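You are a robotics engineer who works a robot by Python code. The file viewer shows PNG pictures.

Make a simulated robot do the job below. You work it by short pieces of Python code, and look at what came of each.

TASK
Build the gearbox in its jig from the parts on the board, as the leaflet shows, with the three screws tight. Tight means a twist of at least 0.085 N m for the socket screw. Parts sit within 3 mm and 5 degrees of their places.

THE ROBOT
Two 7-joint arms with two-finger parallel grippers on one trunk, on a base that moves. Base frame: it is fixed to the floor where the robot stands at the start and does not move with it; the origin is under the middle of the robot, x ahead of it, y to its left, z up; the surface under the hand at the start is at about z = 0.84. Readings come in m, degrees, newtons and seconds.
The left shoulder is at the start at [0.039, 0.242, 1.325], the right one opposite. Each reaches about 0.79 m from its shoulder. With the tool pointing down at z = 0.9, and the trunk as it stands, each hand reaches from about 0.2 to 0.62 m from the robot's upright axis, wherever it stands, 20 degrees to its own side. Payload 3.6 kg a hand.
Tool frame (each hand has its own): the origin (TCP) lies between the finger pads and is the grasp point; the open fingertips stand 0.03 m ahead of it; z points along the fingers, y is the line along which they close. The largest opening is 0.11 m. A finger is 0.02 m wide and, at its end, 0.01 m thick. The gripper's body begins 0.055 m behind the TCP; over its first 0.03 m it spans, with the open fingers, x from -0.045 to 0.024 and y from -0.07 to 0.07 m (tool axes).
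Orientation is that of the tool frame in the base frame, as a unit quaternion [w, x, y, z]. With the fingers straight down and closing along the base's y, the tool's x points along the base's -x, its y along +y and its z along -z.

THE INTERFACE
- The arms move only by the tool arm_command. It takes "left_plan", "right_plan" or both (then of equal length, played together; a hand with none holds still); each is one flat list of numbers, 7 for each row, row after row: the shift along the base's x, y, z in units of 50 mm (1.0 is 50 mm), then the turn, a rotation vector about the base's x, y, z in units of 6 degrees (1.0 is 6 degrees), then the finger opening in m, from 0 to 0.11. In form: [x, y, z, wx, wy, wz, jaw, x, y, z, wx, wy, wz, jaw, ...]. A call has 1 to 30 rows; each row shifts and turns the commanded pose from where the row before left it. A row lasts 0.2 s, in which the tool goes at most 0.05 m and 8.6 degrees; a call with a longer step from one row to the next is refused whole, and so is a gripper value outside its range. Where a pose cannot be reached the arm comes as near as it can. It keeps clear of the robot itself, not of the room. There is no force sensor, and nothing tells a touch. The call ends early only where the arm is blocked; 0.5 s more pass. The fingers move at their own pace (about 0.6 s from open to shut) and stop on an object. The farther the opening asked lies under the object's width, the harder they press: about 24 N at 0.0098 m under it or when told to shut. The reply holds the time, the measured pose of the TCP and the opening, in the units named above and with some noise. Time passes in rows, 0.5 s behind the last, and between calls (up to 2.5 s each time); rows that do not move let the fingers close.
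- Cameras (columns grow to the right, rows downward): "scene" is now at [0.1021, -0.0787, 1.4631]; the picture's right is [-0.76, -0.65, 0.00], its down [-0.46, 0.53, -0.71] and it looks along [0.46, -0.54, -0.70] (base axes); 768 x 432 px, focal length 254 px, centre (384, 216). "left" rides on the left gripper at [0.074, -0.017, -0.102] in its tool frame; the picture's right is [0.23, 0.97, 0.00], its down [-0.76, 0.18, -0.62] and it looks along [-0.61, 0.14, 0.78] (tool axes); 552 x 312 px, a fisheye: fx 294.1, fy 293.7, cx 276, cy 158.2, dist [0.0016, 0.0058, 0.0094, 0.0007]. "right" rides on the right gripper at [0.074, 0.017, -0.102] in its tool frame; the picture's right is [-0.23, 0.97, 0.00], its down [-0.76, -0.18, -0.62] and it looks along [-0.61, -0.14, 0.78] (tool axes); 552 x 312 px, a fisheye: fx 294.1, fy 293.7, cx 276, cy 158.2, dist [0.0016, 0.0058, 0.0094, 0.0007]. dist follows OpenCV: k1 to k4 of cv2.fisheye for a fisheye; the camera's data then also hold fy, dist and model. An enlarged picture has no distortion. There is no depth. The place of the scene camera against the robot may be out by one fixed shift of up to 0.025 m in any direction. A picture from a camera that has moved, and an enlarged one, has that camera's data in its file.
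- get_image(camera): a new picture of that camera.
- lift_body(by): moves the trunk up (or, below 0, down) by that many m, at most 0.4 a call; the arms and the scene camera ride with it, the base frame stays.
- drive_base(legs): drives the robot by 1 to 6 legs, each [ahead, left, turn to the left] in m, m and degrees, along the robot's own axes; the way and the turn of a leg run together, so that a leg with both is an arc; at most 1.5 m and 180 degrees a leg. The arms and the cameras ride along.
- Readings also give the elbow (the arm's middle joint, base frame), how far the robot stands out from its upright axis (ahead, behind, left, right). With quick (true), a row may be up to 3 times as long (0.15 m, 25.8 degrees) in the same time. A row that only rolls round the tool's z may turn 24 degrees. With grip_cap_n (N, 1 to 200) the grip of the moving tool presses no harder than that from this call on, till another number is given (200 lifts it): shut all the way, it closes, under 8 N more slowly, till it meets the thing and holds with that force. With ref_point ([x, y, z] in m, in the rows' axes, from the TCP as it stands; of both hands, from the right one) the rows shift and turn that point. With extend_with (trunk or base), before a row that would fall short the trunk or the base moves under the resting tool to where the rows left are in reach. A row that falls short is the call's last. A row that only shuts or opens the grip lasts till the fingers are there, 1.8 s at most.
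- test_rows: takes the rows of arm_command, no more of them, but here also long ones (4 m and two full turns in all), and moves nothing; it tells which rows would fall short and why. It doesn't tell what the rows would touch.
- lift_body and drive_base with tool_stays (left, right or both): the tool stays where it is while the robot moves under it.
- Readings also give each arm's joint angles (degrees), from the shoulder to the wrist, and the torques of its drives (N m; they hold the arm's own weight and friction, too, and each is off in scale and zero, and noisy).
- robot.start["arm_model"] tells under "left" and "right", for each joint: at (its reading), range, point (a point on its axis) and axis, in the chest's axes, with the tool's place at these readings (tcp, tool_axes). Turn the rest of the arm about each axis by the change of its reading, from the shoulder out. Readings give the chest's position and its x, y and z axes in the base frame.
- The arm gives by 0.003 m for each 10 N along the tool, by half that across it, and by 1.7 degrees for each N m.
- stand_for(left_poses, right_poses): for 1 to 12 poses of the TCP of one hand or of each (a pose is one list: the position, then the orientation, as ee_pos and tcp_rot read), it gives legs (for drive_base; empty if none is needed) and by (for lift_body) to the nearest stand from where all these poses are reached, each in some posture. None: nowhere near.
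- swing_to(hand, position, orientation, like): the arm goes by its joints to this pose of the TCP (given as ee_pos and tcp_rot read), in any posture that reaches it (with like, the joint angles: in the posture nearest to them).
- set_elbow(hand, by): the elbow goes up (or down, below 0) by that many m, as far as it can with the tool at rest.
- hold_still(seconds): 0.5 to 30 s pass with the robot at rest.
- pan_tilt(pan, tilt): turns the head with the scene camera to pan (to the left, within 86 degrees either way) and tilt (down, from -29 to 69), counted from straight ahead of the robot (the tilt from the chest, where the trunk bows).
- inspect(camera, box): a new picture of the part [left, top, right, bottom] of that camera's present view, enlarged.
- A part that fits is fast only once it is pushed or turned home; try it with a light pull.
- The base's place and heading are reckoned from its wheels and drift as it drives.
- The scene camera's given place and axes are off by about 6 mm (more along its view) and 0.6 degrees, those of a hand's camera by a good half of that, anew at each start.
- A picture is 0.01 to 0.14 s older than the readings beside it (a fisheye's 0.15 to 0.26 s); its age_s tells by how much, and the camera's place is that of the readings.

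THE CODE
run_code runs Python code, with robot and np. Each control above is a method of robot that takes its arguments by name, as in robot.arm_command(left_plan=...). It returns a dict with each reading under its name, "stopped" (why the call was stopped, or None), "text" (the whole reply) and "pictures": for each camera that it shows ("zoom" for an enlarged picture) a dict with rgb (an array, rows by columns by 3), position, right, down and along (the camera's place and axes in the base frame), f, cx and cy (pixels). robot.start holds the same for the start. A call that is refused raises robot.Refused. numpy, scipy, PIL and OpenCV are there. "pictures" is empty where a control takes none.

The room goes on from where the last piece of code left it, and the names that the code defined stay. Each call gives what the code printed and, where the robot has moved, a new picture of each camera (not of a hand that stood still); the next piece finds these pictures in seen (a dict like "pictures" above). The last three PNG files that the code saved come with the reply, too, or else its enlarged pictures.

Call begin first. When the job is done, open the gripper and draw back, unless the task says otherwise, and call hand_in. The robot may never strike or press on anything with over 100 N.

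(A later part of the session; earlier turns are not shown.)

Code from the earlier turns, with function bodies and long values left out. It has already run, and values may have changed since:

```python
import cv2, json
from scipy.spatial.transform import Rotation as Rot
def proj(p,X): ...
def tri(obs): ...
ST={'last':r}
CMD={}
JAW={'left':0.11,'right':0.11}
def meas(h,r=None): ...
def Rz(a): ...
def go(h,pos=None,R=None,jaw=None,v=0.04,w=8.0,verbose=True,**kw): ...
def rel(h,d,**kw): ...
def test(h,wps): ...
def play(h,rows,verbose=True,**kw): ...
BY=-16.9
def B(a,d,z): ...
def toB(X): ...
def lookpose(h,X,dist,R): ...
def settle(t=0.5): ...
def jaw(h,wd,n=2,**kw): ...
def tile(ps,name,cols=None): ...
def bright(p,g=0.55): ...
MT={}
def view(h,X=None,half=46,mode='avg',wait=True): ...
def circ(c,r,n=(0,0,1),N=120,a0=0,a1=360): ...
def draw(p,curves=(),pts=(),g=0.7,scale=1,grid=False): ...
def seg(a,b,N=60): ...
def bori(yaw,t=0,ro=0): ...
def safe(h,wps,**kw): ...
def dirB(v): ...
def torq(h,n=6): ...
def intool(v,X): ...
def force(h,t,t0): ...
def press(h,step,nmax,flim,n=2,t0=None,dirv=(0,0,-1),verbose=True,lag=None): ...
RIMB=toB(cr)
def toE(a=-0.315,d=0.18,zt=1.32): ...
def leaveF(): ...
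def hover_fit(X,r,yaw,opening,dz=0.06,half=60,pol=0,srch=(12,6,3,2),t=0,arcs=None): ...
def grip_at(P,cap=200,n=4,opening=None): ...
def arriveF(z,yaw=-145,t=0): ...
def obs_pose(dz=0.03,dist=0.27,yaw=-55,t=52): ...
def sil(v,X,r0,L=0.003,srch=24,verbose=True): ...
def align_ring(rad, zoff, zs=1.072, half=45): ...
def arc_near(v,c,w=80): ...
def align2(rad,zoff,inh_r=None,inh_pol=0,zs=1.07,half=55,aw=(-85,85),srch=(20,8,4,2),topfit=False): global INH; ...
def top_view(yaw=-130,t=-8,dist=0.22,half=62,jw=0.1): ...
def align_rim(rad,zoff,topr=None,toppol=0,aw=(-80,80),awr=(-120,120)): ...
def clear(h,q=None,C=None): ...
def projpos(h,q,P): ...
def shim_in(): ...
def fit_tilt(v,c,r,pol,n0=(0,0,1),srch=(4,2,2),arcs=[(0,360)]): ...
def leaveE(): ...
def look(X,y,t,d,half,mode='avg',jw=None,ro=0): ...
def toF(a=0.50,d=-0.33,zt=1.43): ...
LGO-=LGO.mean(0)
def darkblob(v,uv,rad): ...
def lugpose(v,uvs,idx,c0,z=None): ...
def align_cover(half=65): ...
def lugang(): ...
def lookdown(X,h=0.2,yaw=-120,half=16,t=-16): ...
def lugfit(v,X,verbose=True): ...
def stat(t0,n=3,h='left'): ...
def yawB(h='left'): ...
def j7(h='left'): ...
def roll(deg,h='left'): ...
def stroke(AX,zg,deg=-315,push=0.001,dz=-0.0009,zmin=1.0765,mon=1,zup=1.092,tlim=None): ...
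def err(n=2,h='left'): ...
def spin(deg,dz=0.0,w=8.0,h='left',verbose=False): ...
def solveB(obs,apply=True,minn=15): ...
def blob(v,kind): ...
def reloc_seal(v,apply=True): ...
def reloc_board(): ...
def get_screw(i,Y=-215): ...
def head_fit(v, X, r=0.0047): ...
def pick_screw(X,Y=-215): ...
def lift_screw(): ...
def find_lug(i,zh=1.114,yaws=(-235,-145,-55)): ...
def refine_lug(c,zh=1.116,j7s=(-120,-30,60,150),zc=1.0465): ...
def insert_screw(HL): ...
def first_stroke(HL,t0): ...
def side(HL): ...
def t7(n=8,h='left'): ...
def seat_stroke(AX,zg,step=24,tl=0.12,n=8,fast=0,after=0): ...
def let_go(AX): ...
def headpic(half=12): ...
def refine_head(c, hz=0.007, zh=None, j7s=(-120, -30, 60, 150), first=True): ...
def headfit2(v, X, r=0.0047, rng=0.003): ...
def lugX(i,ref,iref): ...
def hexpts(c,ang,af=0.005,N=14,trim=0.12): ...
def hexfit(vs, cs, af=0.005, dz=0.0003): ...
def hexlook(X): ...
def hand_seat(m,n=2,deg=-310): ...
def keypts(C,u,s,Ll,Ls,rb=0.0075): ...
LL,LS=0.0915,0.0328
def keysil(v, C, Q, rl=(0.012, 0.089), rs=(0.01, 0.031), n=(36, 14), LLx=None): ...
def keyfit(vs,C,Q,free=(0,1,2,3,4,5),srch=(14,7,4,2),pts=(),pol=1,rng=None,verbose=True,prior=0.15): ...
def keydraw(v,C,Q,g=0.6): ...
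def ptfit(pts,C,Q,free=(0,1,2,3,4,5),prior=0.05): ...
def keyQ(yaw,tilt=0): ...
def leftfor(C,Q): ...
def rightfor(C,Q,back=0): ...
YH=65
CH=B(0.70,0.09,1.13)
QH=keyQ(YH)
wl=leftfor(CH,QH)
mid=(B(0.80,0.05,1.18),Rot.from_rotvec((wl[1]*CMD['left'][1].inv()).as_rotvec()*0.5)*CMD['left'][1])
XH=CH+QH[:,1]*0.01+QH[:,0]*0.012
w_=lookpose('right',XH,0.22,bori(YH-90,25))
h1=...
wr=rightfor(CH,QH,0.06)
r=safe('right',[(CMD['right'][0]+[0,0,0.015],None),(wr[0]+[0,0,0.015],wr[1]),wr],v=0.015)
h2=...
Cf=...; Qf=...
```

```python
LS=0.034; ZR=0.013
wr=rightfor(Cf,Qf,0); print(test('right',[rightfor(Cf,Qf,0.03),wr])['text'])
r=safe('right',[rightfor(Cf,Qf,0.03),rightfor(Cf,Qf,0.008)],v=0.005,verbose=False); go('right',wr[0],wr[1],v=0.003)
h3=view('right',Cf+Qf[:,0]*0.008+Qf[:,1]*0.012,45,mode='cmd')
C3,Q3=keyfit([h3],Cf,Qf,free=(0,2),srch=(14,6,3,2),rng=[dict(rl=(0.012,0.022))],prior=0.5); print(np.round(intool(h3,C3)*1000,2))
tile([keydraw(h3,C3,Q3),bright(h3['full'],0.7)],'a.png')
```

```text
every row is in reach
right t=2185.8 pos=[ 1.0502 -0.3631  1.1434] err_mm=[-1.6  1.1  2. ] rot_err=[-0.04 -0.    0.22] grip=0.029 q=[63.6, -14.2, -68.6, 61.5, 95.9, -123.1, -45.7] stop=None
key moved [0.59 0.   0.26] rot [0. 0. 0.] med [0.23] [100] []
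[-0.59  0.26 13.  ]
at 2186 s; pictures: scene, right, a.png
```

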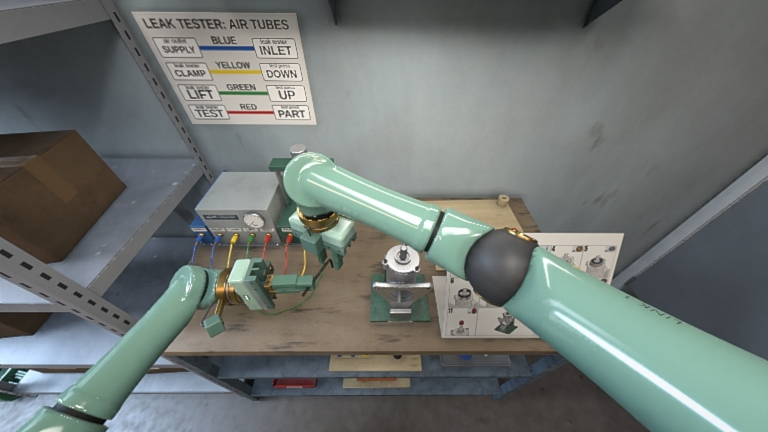

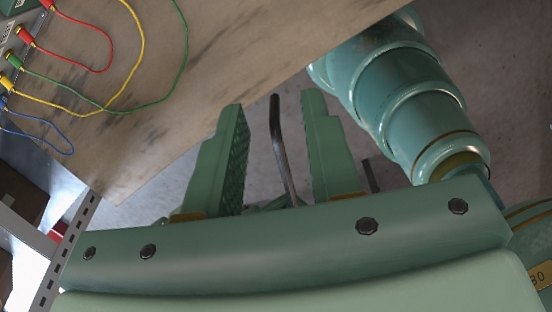

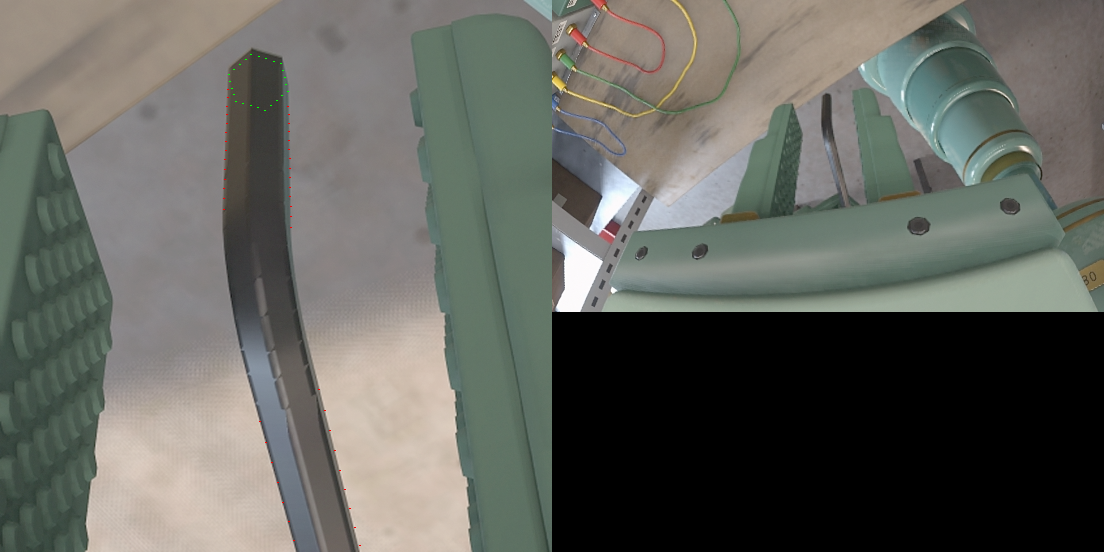

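```python
jaw('right',0.011,3); jaw('right',0.0,4,grip_cap_n=200); print('right grip',ST['last']['right_grip_width'])
HO=dict(left=(CMD['left'][0].copy(),CMD['left'][1]),right=(CMD['right'][0].copy(),CMD['right'][1]),ml=meas('left'),mr=meas('right'),ql=ST['last']['left_joint angles'],qr=ST['last']['right_joint angles'])
if 0.002<ST['last']['right_grip_width']<0.007:
    jaw('left',0.028,3); HOV=view('left',Cf+Qf[:,0]*0.05,70,mode='cmd')
    rel('left',CMD['left'][1].apply([0,0,-0.06]),v=0.01); print('right grip',ST['last']['right_grip_width'])
    h4=view('right',Cf+Qf[:,0]*0.008+Qf[:,1]*0.012,45,mode='cmd')
    l1=view('left',Cf+Qf[:,0]*0.03+Qf[:,1]*0.012,70,mode='cmd')
    tile([bright(HOV,0.6),bright(l1,0.6),bright(h4,0.6)],'a.png')
```

```text
right grip 0.0047
left t=2191.5 pos=[ 1.1751 -0.331   1.1298] err_mm=[ 1.6  0.3 -0.2] rot_err=[0.24 0.09 0.44] grip=0.0277 q=[4.3, 40.3, -12.8, 86.7, 160.3, -94.8, 21.2] stop=None
right grip 0.0047
at 2193 s; pictures: scene, right, left, a.png
```

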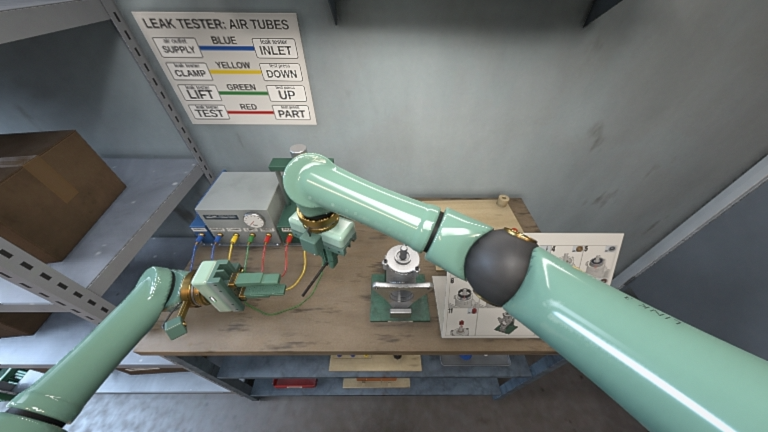

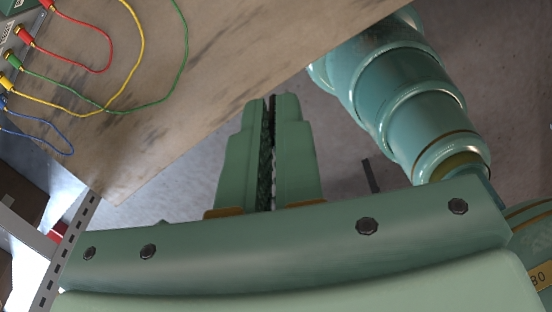

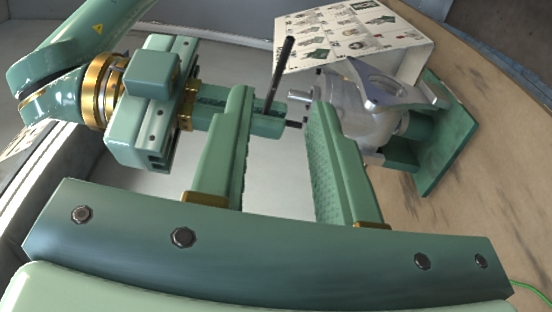

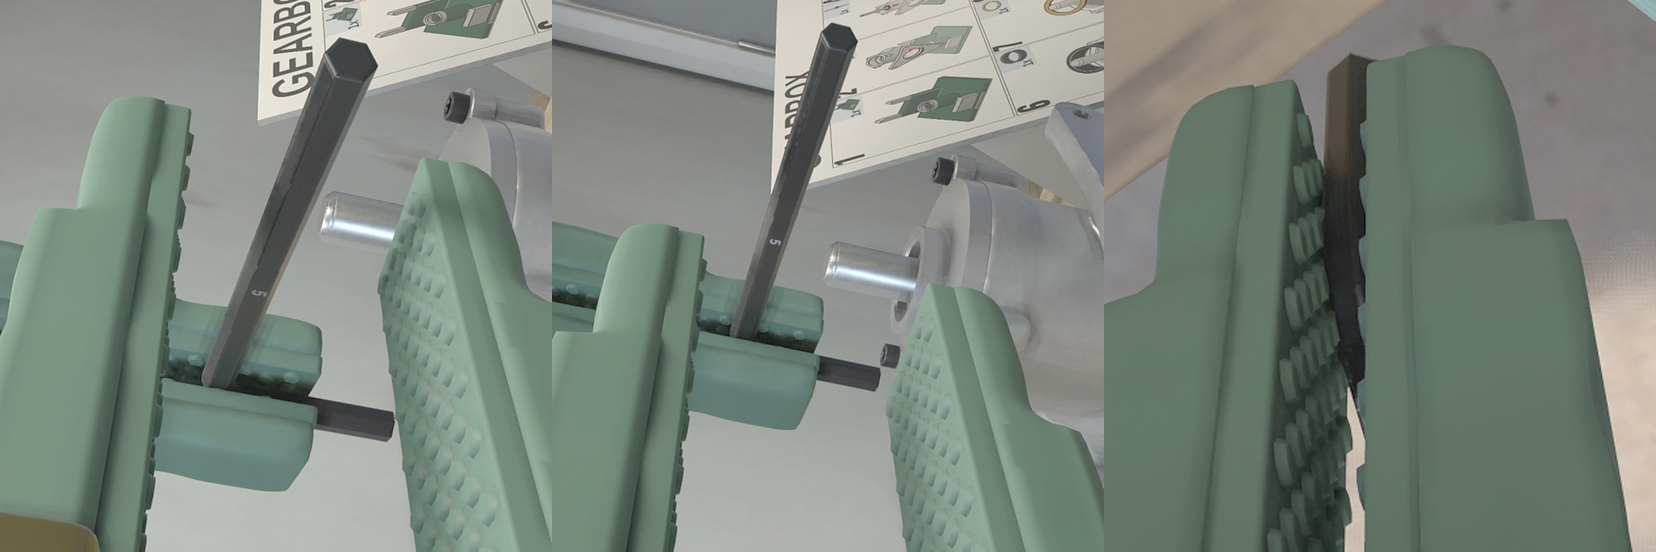

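```python
def rj7(): return j7('right')
def rroll(deg): return roll(deg,'right')
TIPZ=0.047
RO=wl[1]; Xt=CMD['right'][0]+[0,0,-0.035]
w_=lookpose('left',Xt,0.25,RO); print(np.round(toB(w_[0]),3)); r=safe('left',[w_],v=0.015,jaw=0.11)
cam=CMD['left'][0]+CMD['left'][1].apply(MT['left']); dv=Xt-cam; az=np.degrees(np.arctan2(dv[1],dv[0]))-BY; print('view az',az,'right yaw',yawB('right'))
ims=[]; KV=[]
for tgt in (az-90,az-270):
    d_=(tgt-yawB('right')+180)%360-180
    if KV: d_=-180
    rroll(d_); print(yawB('right'),rj7())
    v=view('left',Xt,26); KV.append(v); P,R=meas('right')
    ims.append(draw(v,[seg(P+R.apply([0,0,0.0]),P+R.apply([0,0,TIPZ]))],g=0.6))
tile(ims,'a.png')
```

```text
[0.84  0.062 1.1  ]
left t=2193.7 pos=[ 1.1912 -0.3714  1.0988] err_mm=[-1.3 -1.4 -1.6] rot_err=[-0.23  0.02  0.1 ] grip=0.1097 q=[13.3, 33.5, -9.9, 68.1, 161.4, -111.3, 24.9] stop=None
view az -155.7226552705745 right yaw 65.66088983596116
114.27734472942548 -94.5
-65.72265527057452 86.1
at 2198 s; pictures: scene, right, left, a.png
```

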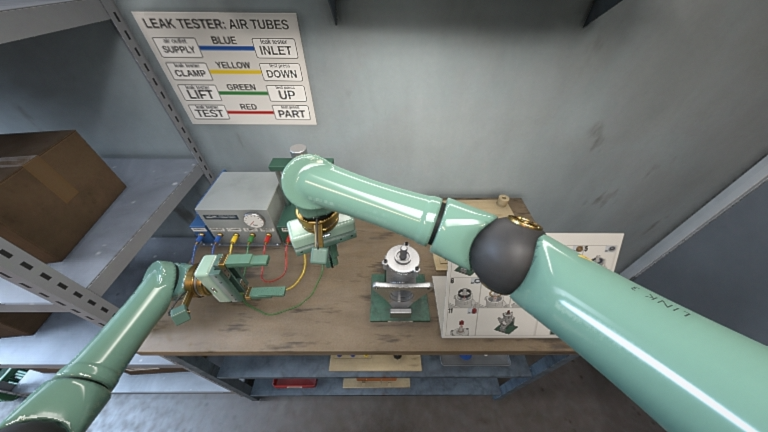

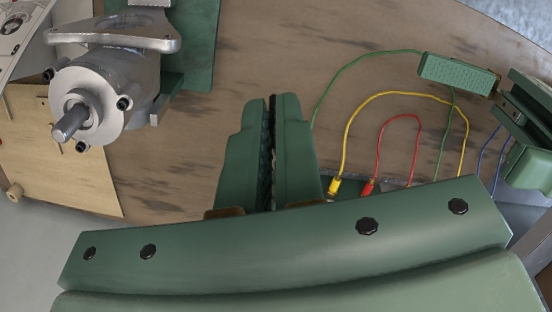

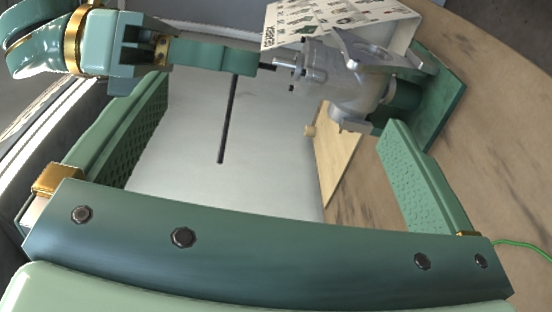

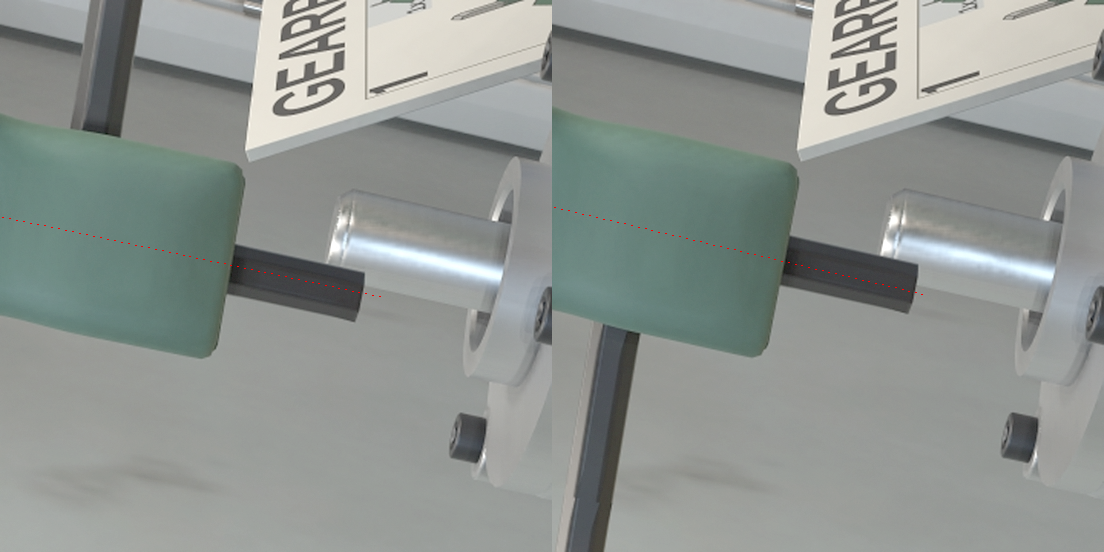

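```python
KT=np.array([0.00035,0,0.0452])
def ryaw(y):
    d_=y-RY[0]; rroll(d_); RY[0]=y
RY=[yawB('right')]
def rsquare(y,P): # set exact upright orientation
    return go('right',P,bori(y),v=0.004,verbose=False)
def find_socket(X,yaws=(-80,-20,40,100),hov=0.021,rng=0.003):
    zh=X[2]+KT[2]+hov; VV=[]; cs=[]
    for k,y in enumerate(yaws):
        ryaw(y); rsquare(y,np.r_[X[:2],zh+0.003]); go('right',np.r_[X[:2],zh],v=0.003,verbose=False)
        v=view('right',X,14,mode='cmd'); ck=headfit2(v,X,rng=rng); VV.append(v); cs.append(ck); a,s_=hexfit(v,ck)
        print(y,rj7(),np.round(dirB(ck-X)*1000,2),'hex',round(a,1),round(s_,3),'err',np.round(dirB(meas('right')[0]-CMD['right'][0])*1000,1))
    m,e=tri([(v,*proj(v,ck)[0]) for v,ck in zip(VV,cs)]); a,s_=hexfit(VV,cs); print('tri',np.round(dirB(m-X)*1000,2),e,'hex',round(a,1),'bench',round((a-BY)%60,1))
    tile([draw(v,[circ(ck,0.0047),hexpts(ck-[0,0,0.0003],a,N=6,trim=0)],g=0.55)[100:450,100:450] for v,ck in zip(VV,cs)],'a.png'); return m,(a-BY)%60
def headX(i): return B(RIMB[0]+LGO[i][0],RIMB[1]+LGO[i][1],1.053)
X=headX(1)
r=safe('right',[(np.r_[CMD['right'][0][:2],1.17],None),(np.r_[X[:2],1.17],None),(np.r_[X[:2],1.135],None)],v=0.015)
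v=view('right',X,24,mode='cmd'); c=headfit2(v,X,rng=0.006); print(np.round(dirB(c-X)*1000,2))
tile([draw(v,[circ(c,0.0047)],g=0.6)],'a.png')
```

```text
right t=2201.5 pos=[ 0.9268 -0.3781  1.1351] err_mm=[-0.6  1.8  0.1] rot_err=[-0.13  0.03 -0.17] grip=0.0047 q=[65.0, 4.6, -70.4, 73.5, 100.5, -120.4, 79.3] stop=None
[0.92 1.86 0.  ]
at 2202 s; pictures: scene, right, a.png
```

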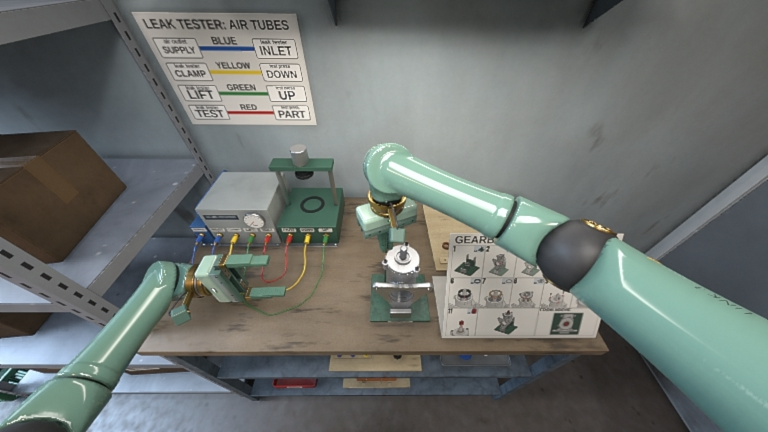

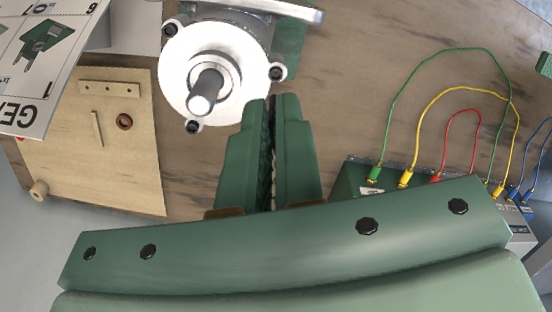

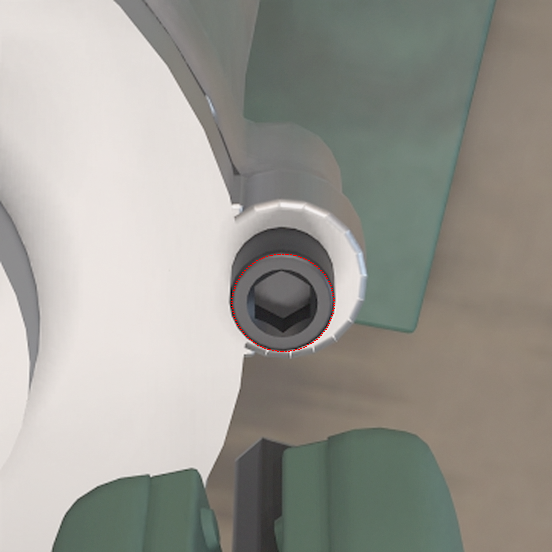

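```python
S1,A1=find_socket(c); print(S1,A1)
def lobs(X,dist=0.27,turn=0,dip=12):
    z=RO.apply([0,0,1]); side_=np.cross([0,0,1],z); R=Rz(turn)*Rot.from_rotvec(side_*dip,degrees=True)*RO
    w_=lookpose('left',X,dist,R); print('left obs',np.round(toB(w_[0]),3),np.round(dirB(R.apply([0,0,1])),2)); return safe('left',[w_],v=0.015,jaw=0.11)
lobs(S1,0.28)
```

```text
-80 90.3 [-0.7   0.32  0.  ] hex 27.4 0.026 err [-0.8 -1.5  0.1]
-20 31.0 [-0.75 -0.11  0.  ] hex 28.5 0.028 err [-1.3  0.6  1.4]
40 -28.9 [-0.49  0.03  0.  ] hex 30.9 0.034 err [-1.  -1.   0.3]
100 -89.1 [-1.    0.04  0.  ] hex 29.6 0.021 err [-1.4 -1.3  0.6]
tri [-0.78  0.07  0.26] [0.16, 0.24, 0.18, 0.24] hex 29.2 bench 43.9
[ 0.927  -0.3818  1.0533] 43.894028420235735
left obs [0.748 0.099 1.084] [-0.98  0.05 -0.21]
left t=2214.9 pos=[ 1.0961 -0.383   1.0836] err_mm=[ 1.6 -0.9  0.1] rot_err=[-0.09  0.18  0.08] grip=0.1097 q=[18.3, 26.4, -16.1, 74.2, 136.9, -95.4, 26.8] stop=None
at 2215 s; pictures: scene, right, left, a.png
```

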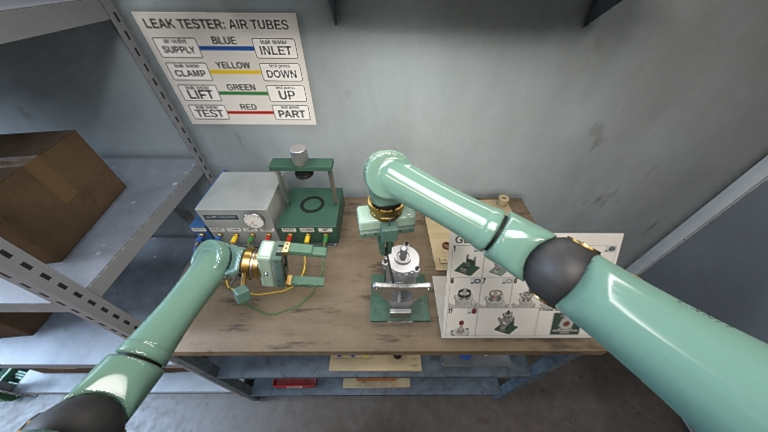

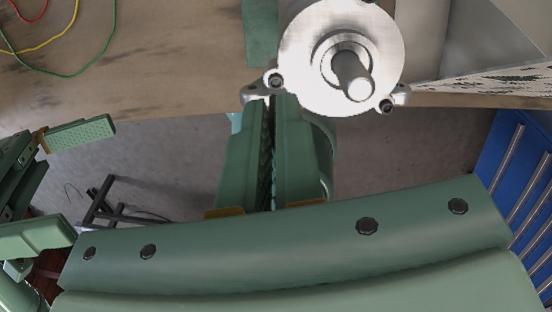

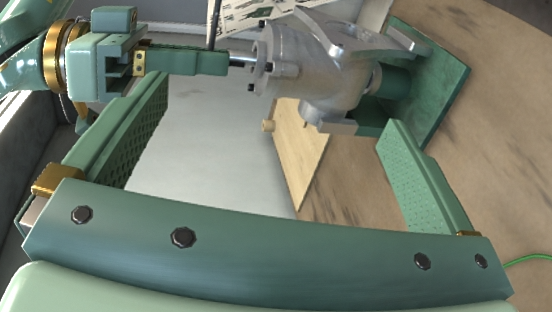

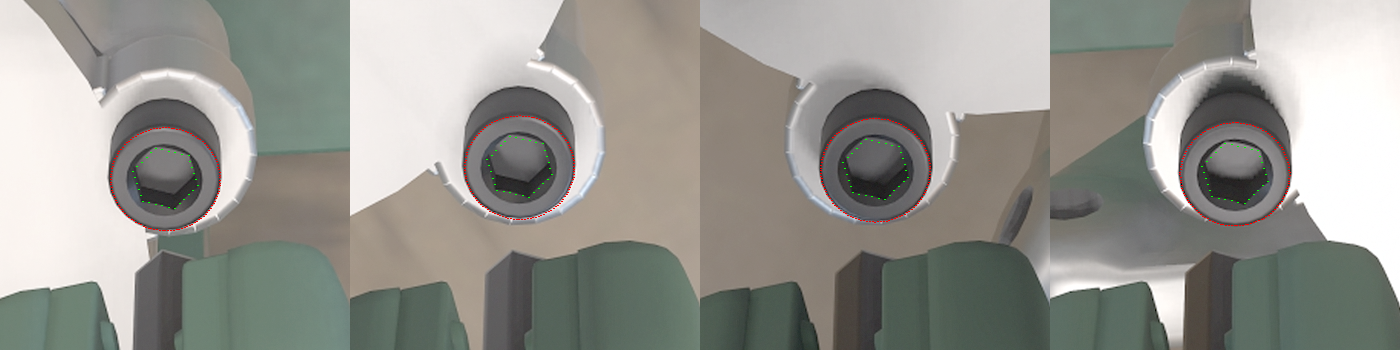

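```python
def keyP(S,y,gap): return S-bori(y).apply(KT)+[0,0,gap]
def key_hover(S,y,gap=0.0015):
    ryaw(y); rsquare(y,keyP(S,y,0.012)); go('right',keyP(S,y,gap+0.003),v=0.003,verbose=False); go('right',keyP(S,y,gap),v=0.003)
def key_look(S):
    vl=view('left',S+[0,0,0.002],12); vr=view('right',S,12,mode='cmd'); 
    tile([np.ascontiguousarray(np.rot90(cv2.resize(bright(vl,0.55)[126:426,126:426],None,fx=1.84,fy=1.84,interpolation=cv2.INTER_CUBIC),-1)),bright(vr,0.5)],'a.png'); return vl,vr
key_hover(S1,103.9); vl,vr=key_look(S1)
```

```text
right t=2218.0 pos=[ 0.927  -0.3805  1.1008] err_mm=[-0.   0.9  0.8] rot_err=[ 0.08 -0.08 -0.02] grip=0.0047 q=[58.2, 1.8, -64.1, 68.9, 91.9, -120.8, -95.7] stop=None
at 2219 s; pictures: scene, right, a.png
```

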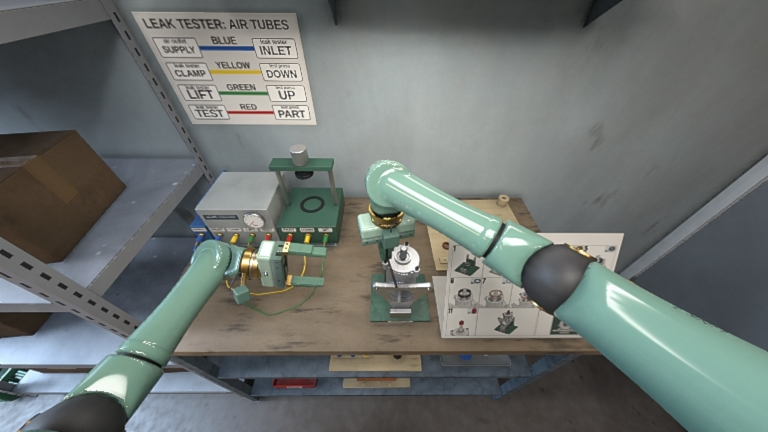

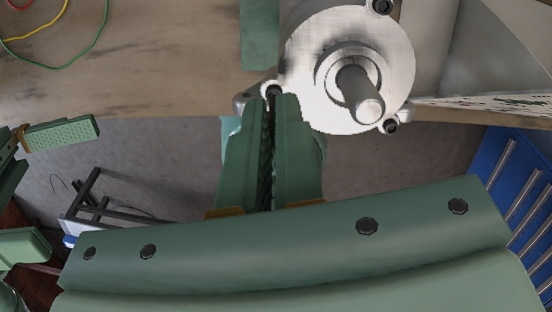

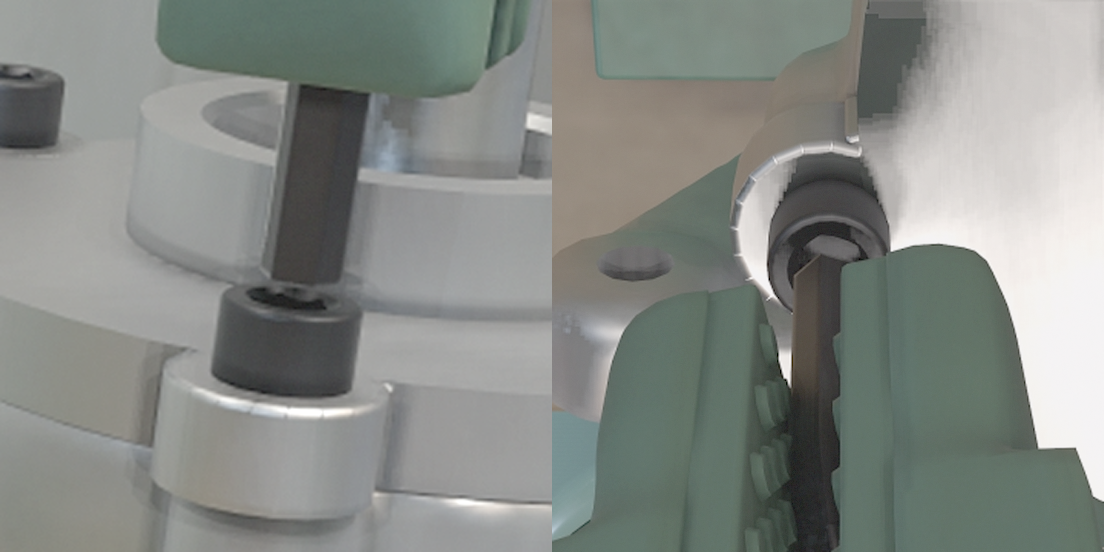

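```python
def latdirs(S,vl,vr):
    out=[]
    for v,ref in ((vl,-vl['down']),(vr,vr['right'])):
        w=np.cross([0,0,1.],S-v['position']); w[2]=0; w/=np.linalg.norm(w); out.append(w)
    out[0]*=np.sign(out[0]@vl['down']); out[1]*=np.sign(out[1]@vr['right']); return np.array(out)
def keycorr(S,vl,vr,el,er):
    # el, er: key minus head toward picture-right (mm) in the (rotated) left and right pictures
    W=latdirs(S,vl,vr); d=-np.linalg.solve(W[:,:2],np.array([el,er]))*1e-3; d=np.r_[d,0]; print('dirs',np.round([dirB(w) for w in W],2),'corr',np.round(dirB(d)*1000,2)); return d
d=keycorr(S1,vl,vr,0.6,-0.3); S1c=S1+d
go('right',keyP(S1c,103.9,0.005),v=0.004,verbose=False); go('right',keyP(S1c,103.9,0.001),v=0.003); vl,vr=key_look(S1)
```

```text
dirs [[ 0.42  0.91  0.  ]
 [-1.    0.    0.  ]] corr [-0.3  -0.52  0.  ]
right t=2220.1 pos=[ 0.9256 -0.3785  1.1004] err_mm=[-1.2  2.4  0.9] rot_err=[ 0.16 -0.   -0.02] grip=0.0047 q=[58.1, 2.0, -64.2, 69.3, 92.0, -120.9, -95.6] stop=None
at 2221 s; pictures: scene, a.png
```

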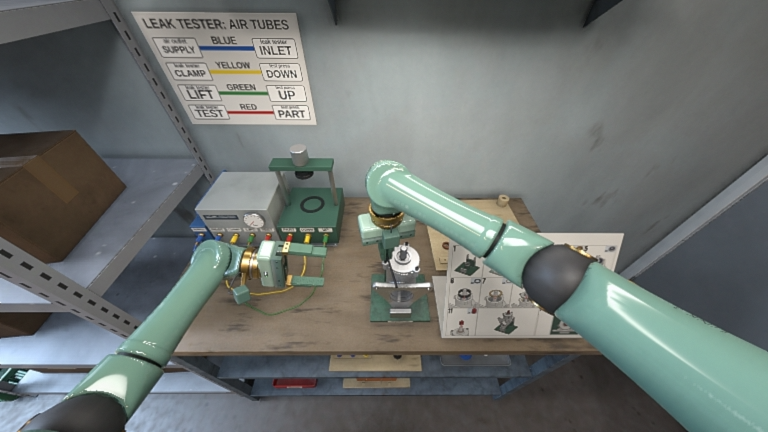

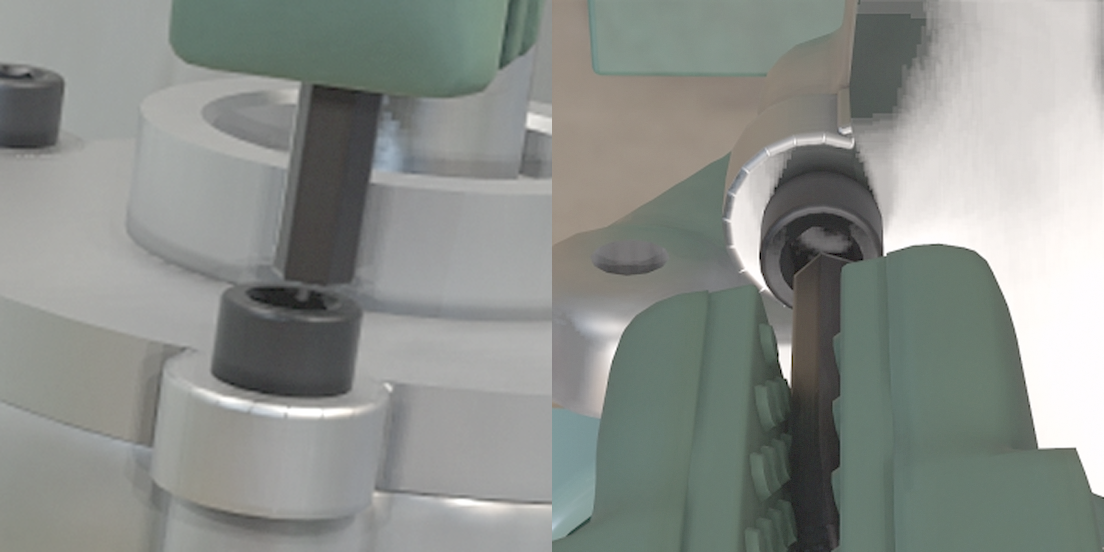

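```python
def latdirs(S,vl,vr):
    out=[]
    for v,ref in ((vl,-vl['down']),(vr,vr['right'])):
        w=np.cross([0,0,1.],S-v['position']); w[2]=0; w/=np.linalg.norm(w); out.append(w*np.sign(w@ref))
    return np.array(out)
d=keycorr(S1,vl,vr,1.4,0.3); S1c=S1c+d
go('right',keyP(S1c,103.9,0.005),v=0.004,verbose=False); go('right',keyP(S1c,103.9,0.0005),v=0.003); vl,vr=key_look(S1)
```

```text
dirs [[-0.42 -0.91 -0.  ]
 [-1.    0.    0.  ]] corr [0.3 1.4 0. ]
right t=2222.8 pos=[ 0.926 -0.381  1.1  ] err_mm=[-0.8  1.3  1. ] rot_err=[ 0.08  0.08 -0.02] grip=0.0047 q=[58.2, 1.7, -64.1, 68.5, 91.6, -120.5, -96.2] stop=None
at 2224 s; pictures: scene, a.png
```

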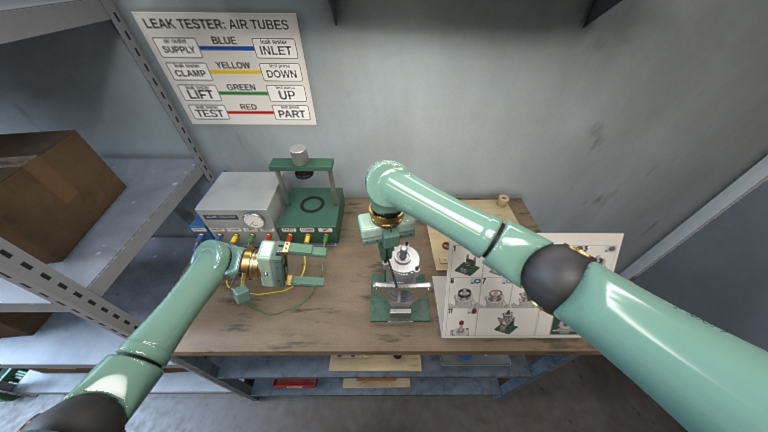

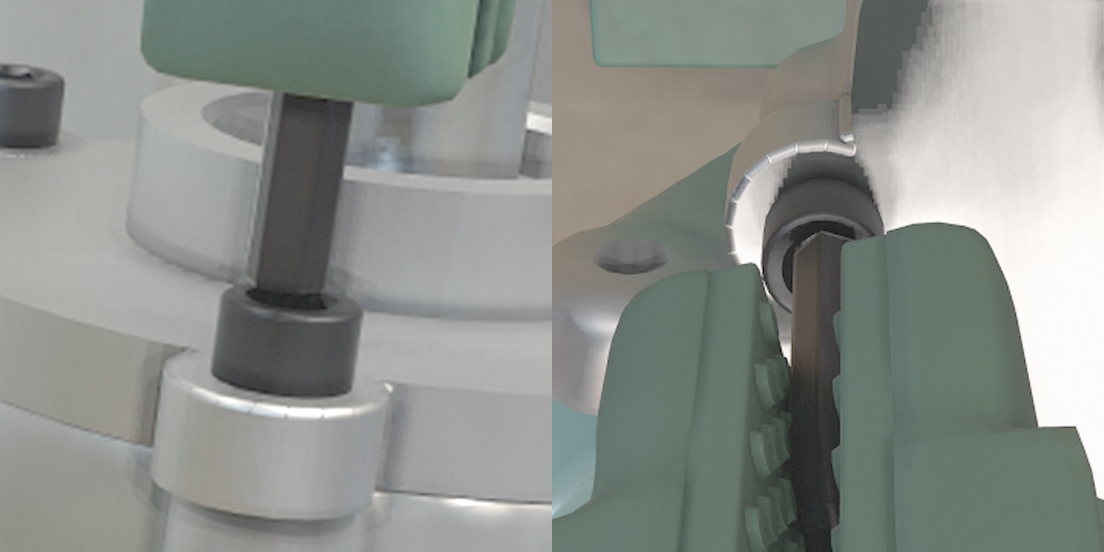

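```python
d=keycorr(S1,vl,vr,-0.35,0.1); S1c=S1c+d
go('right',keyP(S1c,103.9,0.004),v=0.004,verbose=False); go('right',keyP(S1c,103.9,0.0005),v=0.003)
tr0=torq('right',4)
press('right',0.001,7,5,t0=tr0); vl,vr=key_look(S1)
```

```text
dirs [[-0.42 -0.91 -0.  ]
 [-1.    0.    0.  ]] corr [ 0.1  -0.43  0.  ]
right t=2225.1 pos=[ 0.9262 -0.3809  1.1   ] err_mm=[-0.8  1.   1. ] rot_err=[ 0.08  0.08 -0.02] grip=0.0047 q=[58.2, 1.8, -64.2, 68.7, 91.7, -120.6, -96.0] stop=None
1.098 err [-0.6 -0.5 -0.2] F [ 0.3  0.4 -0.3]
1.097 err [-1.  -1.1  1.1] F [ 0.4  0.6 -0.4]
1.096 err [-0.8 -1.2  1.8] F [-1.3 -2.6  3.1]
1.095 err [-0.6 -1.6  0.1] F [ 1.6 -0.8 -0.9]
1.094 err [-0.4 -1.6  1. ] F [ 0.4 -0.4  0.1]
1.093 err [-0.3 -1.7  2. ] F [-0.6 -1.4  3.2]
1.092 err [-0.2 -1.6  2.9] F [-1.4 -2.   5.9]
at 2238 s; pictures: scene, right, a.png
```

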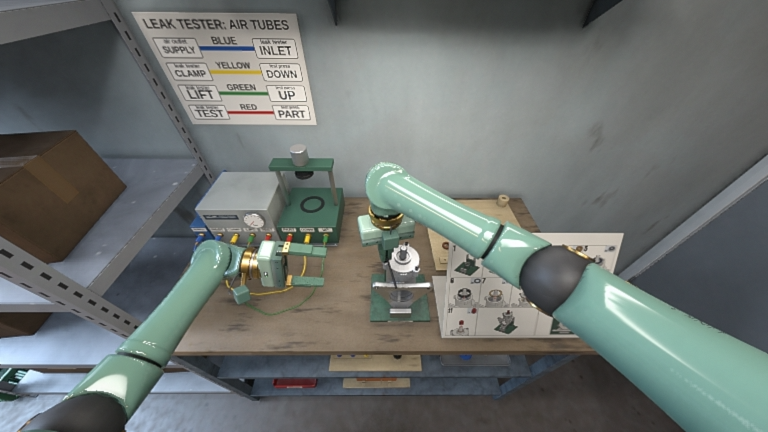

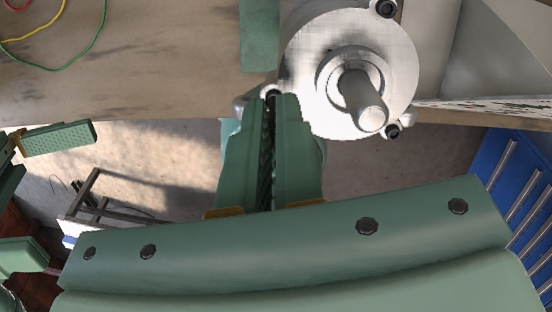

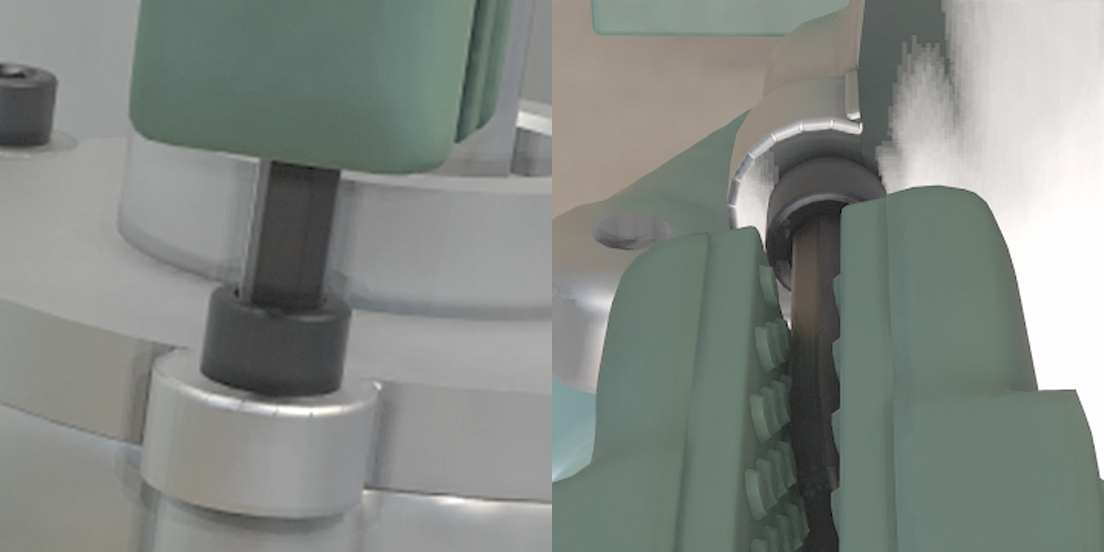

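```python
rel('right',[0,0,0.0012],verbose=False)
def rt7(n): return np.array([settle(0.5)['right_joint torques'][6] for _ in range(n)])
b=rt7(16); B7=b.mean(); print('base',B7.round(3),b.std().round(3),tr0[6])
def tighten(nsteps,step=3,lim=0.2,n=6):
    for k in range(nsteps):
        r=play('right',[[0,0,0,0,0,-step/6,JAW['right']]],verbose=False); RY[0]-=step; a=np.r_[r['right_joint torques'][6],rt7(n-1)]-B7
        rv=(meas('right')[1]*CMD['right'][1].inv()).as_rotvec(degrees=True)
        print('yaw %.1f T %.3f'%(RY[0],a.mean()),np.round(a,2),'lag %.2f'%rv[2],'grip',ST['last']['right_grip_width'],'z',meas('right')[0][2])
        if a.mean()>lim or ST['fail']: return True
    return False
tighten(8); vl,vr=key_look(S1)
```

```text
base 0.014 0.022 0.0025
yaw 100.9 T -0.010 [-0.   -0.02  0.01 -0.04 -0.    0.01] lag 0.23 grip 0.0047 z 1.0949
yaw 97.9 T 0.013 [ 0.06 -0.03  0.01  0.02  0.01  0.03] lag 0.15 grip 0.0047 z 1.095
yaw 94.9 T 0.041 [0.12 0.05 0.03 0.01 0.04 0.02] lag 0.14 grip 0.0047 z 1.095
yaw 91.9 T 0.023 [ 0.08  0.03  0.04  0.01 -0.01  0.01] lag -0.12 grip 0.0047 z 1.0949
yaw 88.9 T 0.043 [0.1  0.07 0.02 0.01 0.05 0.03] lag 0.11 grip 0.0047 z 1.095
yaw 85.9 T 0.055 [ 0.14  0.1   0.08  0.01 -0.    0.02] lag 0.24 grip 0.0047 z 1.0949
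yaw 82.9 T 0.050 [0.15 0.1  0.02 0.01 0.01 0.03] lag 0.19 grip 0.0047 z 1.0949
yaw 79.9 T 0.060 [0.16 0.08 0.03 0.02 0.05 0.04] lag 0.30 grip 0.0047 z 1.0949
at 2272 s; pictures: scene, right, a.png
```

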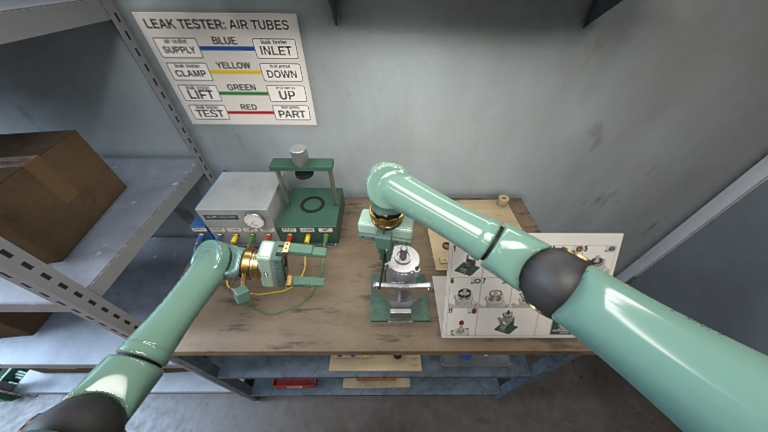

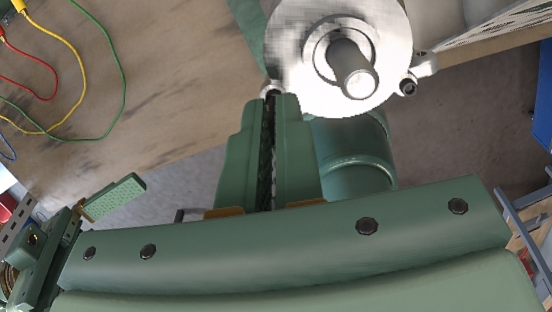

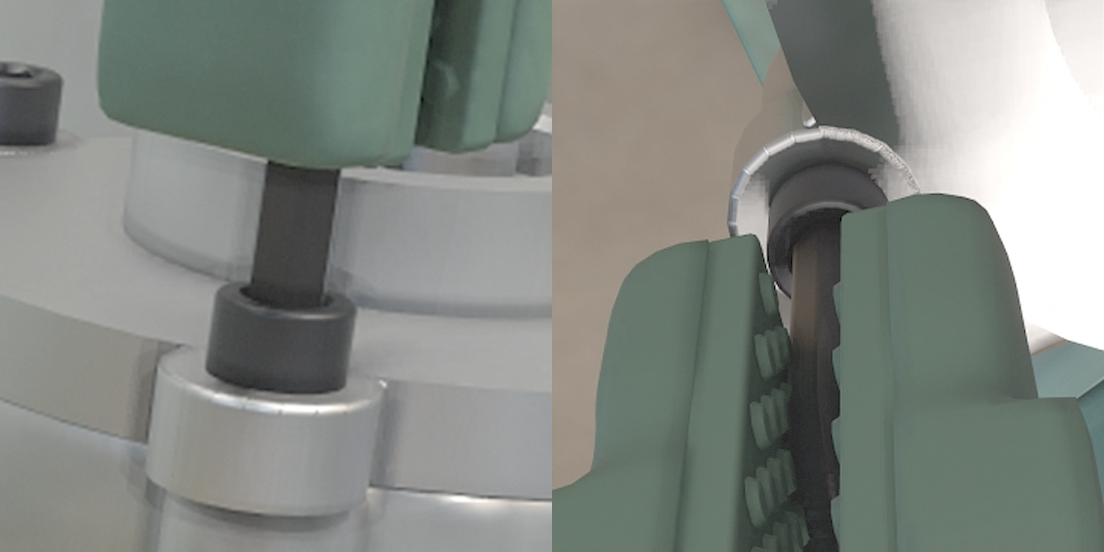

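```python
def tighten(nsteps,step=3,lim=0.19,n=3):
    out=[]
    for k in range(nsteps):
        r=play('right',[[0,0,0,0,0,-step/6,JAW['right']]],verbose=False); RY[0]-=step; a=np.r_[r['right_joint torques'][6],rt7(n-1)]-B7
        rv=(meas('right')[1]*CMD['right'][1].inv()).as_rotvec(degrees=True); out.append(a[0])
        print('yaw %.1f'%RY[0],np.round(a,2),'lag %.2f'%rv[2],'grip',ST['last']['right_grip_width'],'z',meas('right')[0][2])
        if (len(out)>1 and min(out[-2:])>lim) or a[0]>lim+0.08 or ST['fail']: return True
    return False
tighten(3,n=6); vl,vr=key_look(S1)
```

```text
yaw 76.9 [ 0.18  0.11  0.06  0.03 -0.02 -0.  ] lag 0.06 grip 0.0047 z 1.0949
yaw 73.9 [0.15 0.1  0.07 0.04 0.05 0.04] lag 0.38 grip 0.0047 z 1.0949
yaw 70.9 [0.17 0.12 0.05 0.09 0.02 0.05] lag 0.10 grip 0.0047 z 1.0949
at 2282 s; pictures: scene, right, a.png
```

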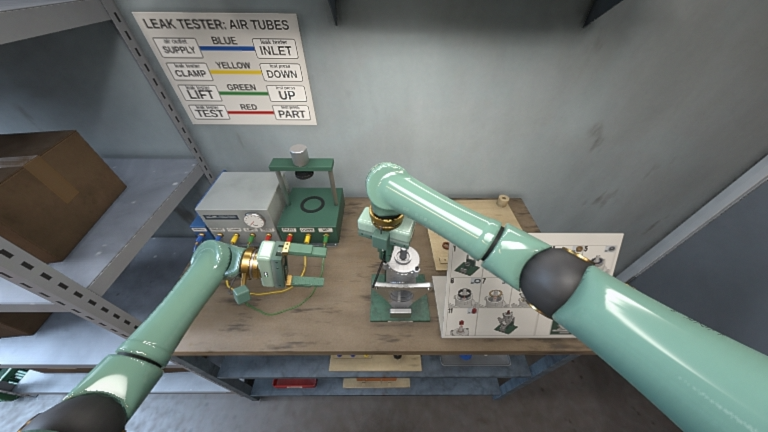

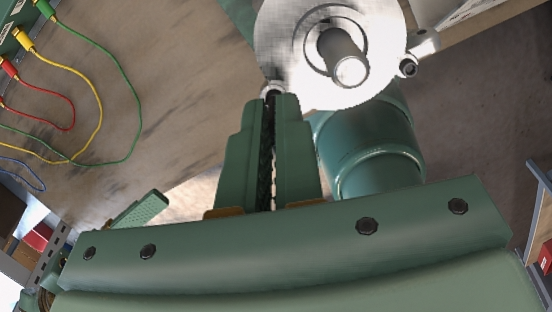

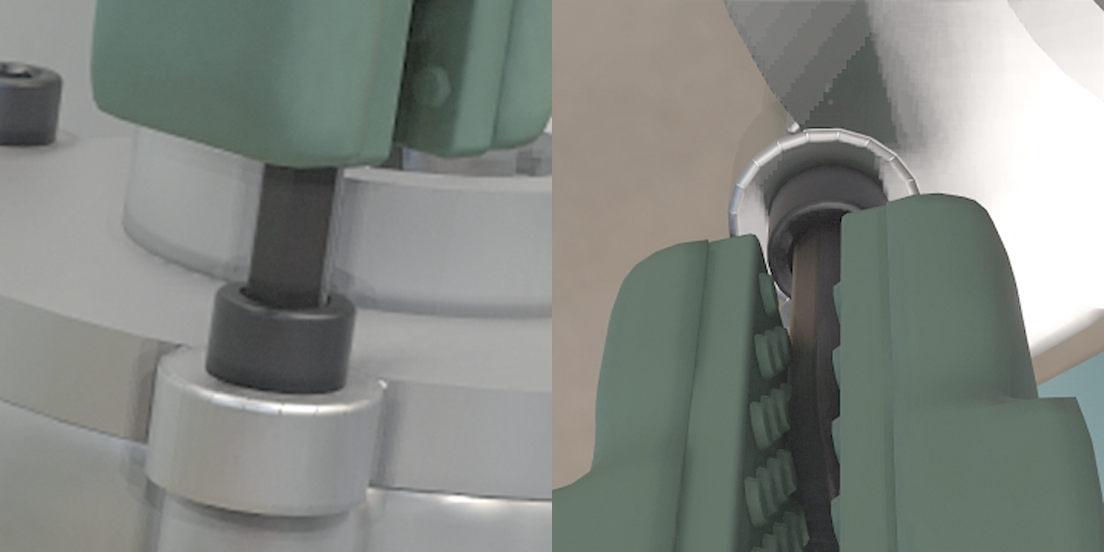

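```python
def key_out(S,back=1.5):
    play('right',[[0,0,0,0,0,back/6,JAW['right']]],verbose=False); RY[0]+=back
    rel('right',[0,0,0.004],v=0.002,verbose=False); F=force('right',torq('right',2),tr0); rel('right',[0,0,0.006],v=0.002,verbose=False); F2=force('right',torq('right',2),tr0); print('pull',np.round(F,1),np.round(F2,1),meas('right')[0][2]-CMD['right'][0][2])
    go('right',np.r_[CMD['right'][0][:2],S[2]+KT[2]+0.021],v=0.006,verbose=False)
def hexcheck(S):
    v=view('right',S,14,mode='cmd'); ck=headfit2(v,S); a,s_=hexfit(v,ck); print('hex bench',round((a-BY)%60,1),'key yaw',RY[0],round(RY[0]%60,1),np.round(dirB(ck-S)*1000,2))
    vl=view('left',CMD['right'][0]-[0,0,0.035],22)
    tile([draw(v,[circ(ck,0.0047),hexpts(ck-[0,0,0.0003],a,N=6,trim=0)],g=0.55),bright(vl,0.6)],'a.png'); return (a-BY)%60
key_out(S1); hexcheck(S1)
```

```text
pull [ 0.1 -0.  -5. ] [-0.4  0.7  0.4] 0.0006351419187946572
hex bench 17.8 key yaw 72.4 12.4 [ 0.81 -0.25  0.  ]
at 2288 s; pictures: scene, right, a.png
```

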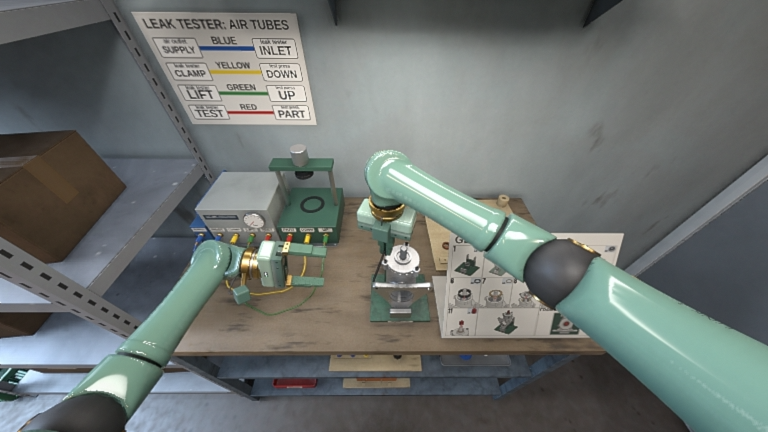

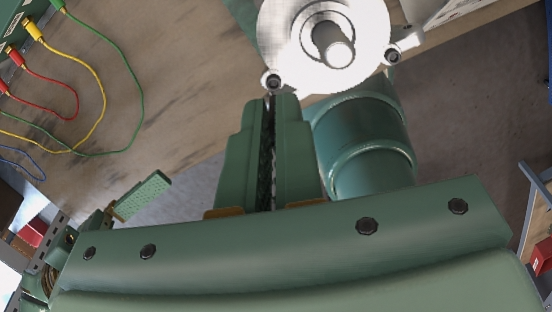

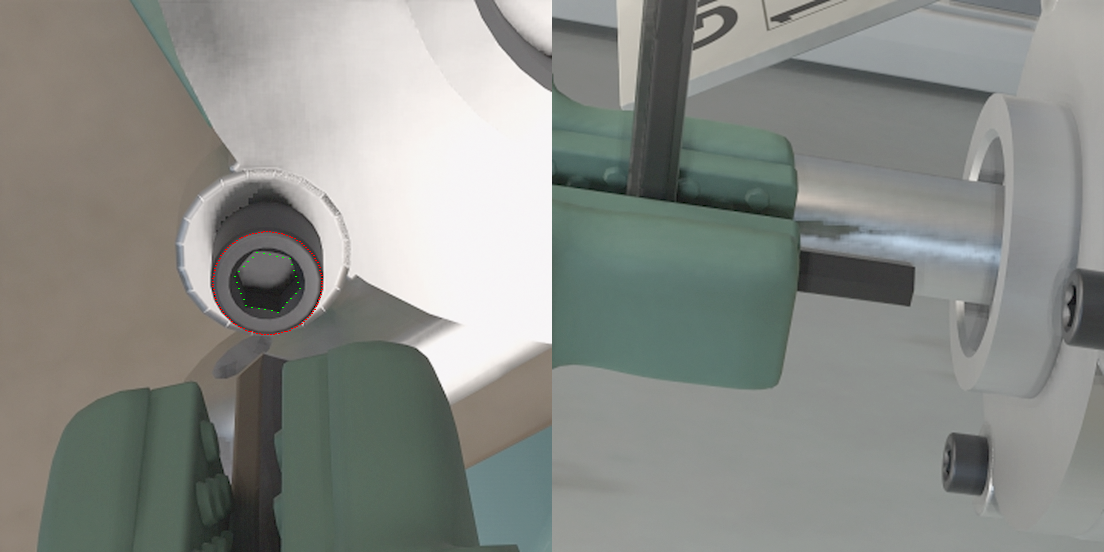

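```python
B7=rt7(10).mean(); print(B7)
tighten(6,n=3)
```

```text
0.007000000000000001
yaw 69.4 [0.04 0.01 0.  ] lag -0.04 grip 0.0047 z 1.1199
yaw 66.4 [-0.06 -0.01  0.  ] lag -0.01 grip 0.0047 z 1.1195
yaw 63.4 [ 0.01 -0.02  0.  ] lag 0.07 grip 0.0047 z 1.1196
yaw 60.4 [ 0.02 -0.04 -0.01] lag 0.20 grip 0.0047 z 1.1191
yaw 57.4 [ 0.01  0.   -0.01] lag 0.11 grip 0.0047 z 1.1202
yaw 54.4 [ 0.03 -0.03 -0.01] lag 0.07 grip 0.0047 z 1.1208
at 2303 s; pictures: scene, right
```

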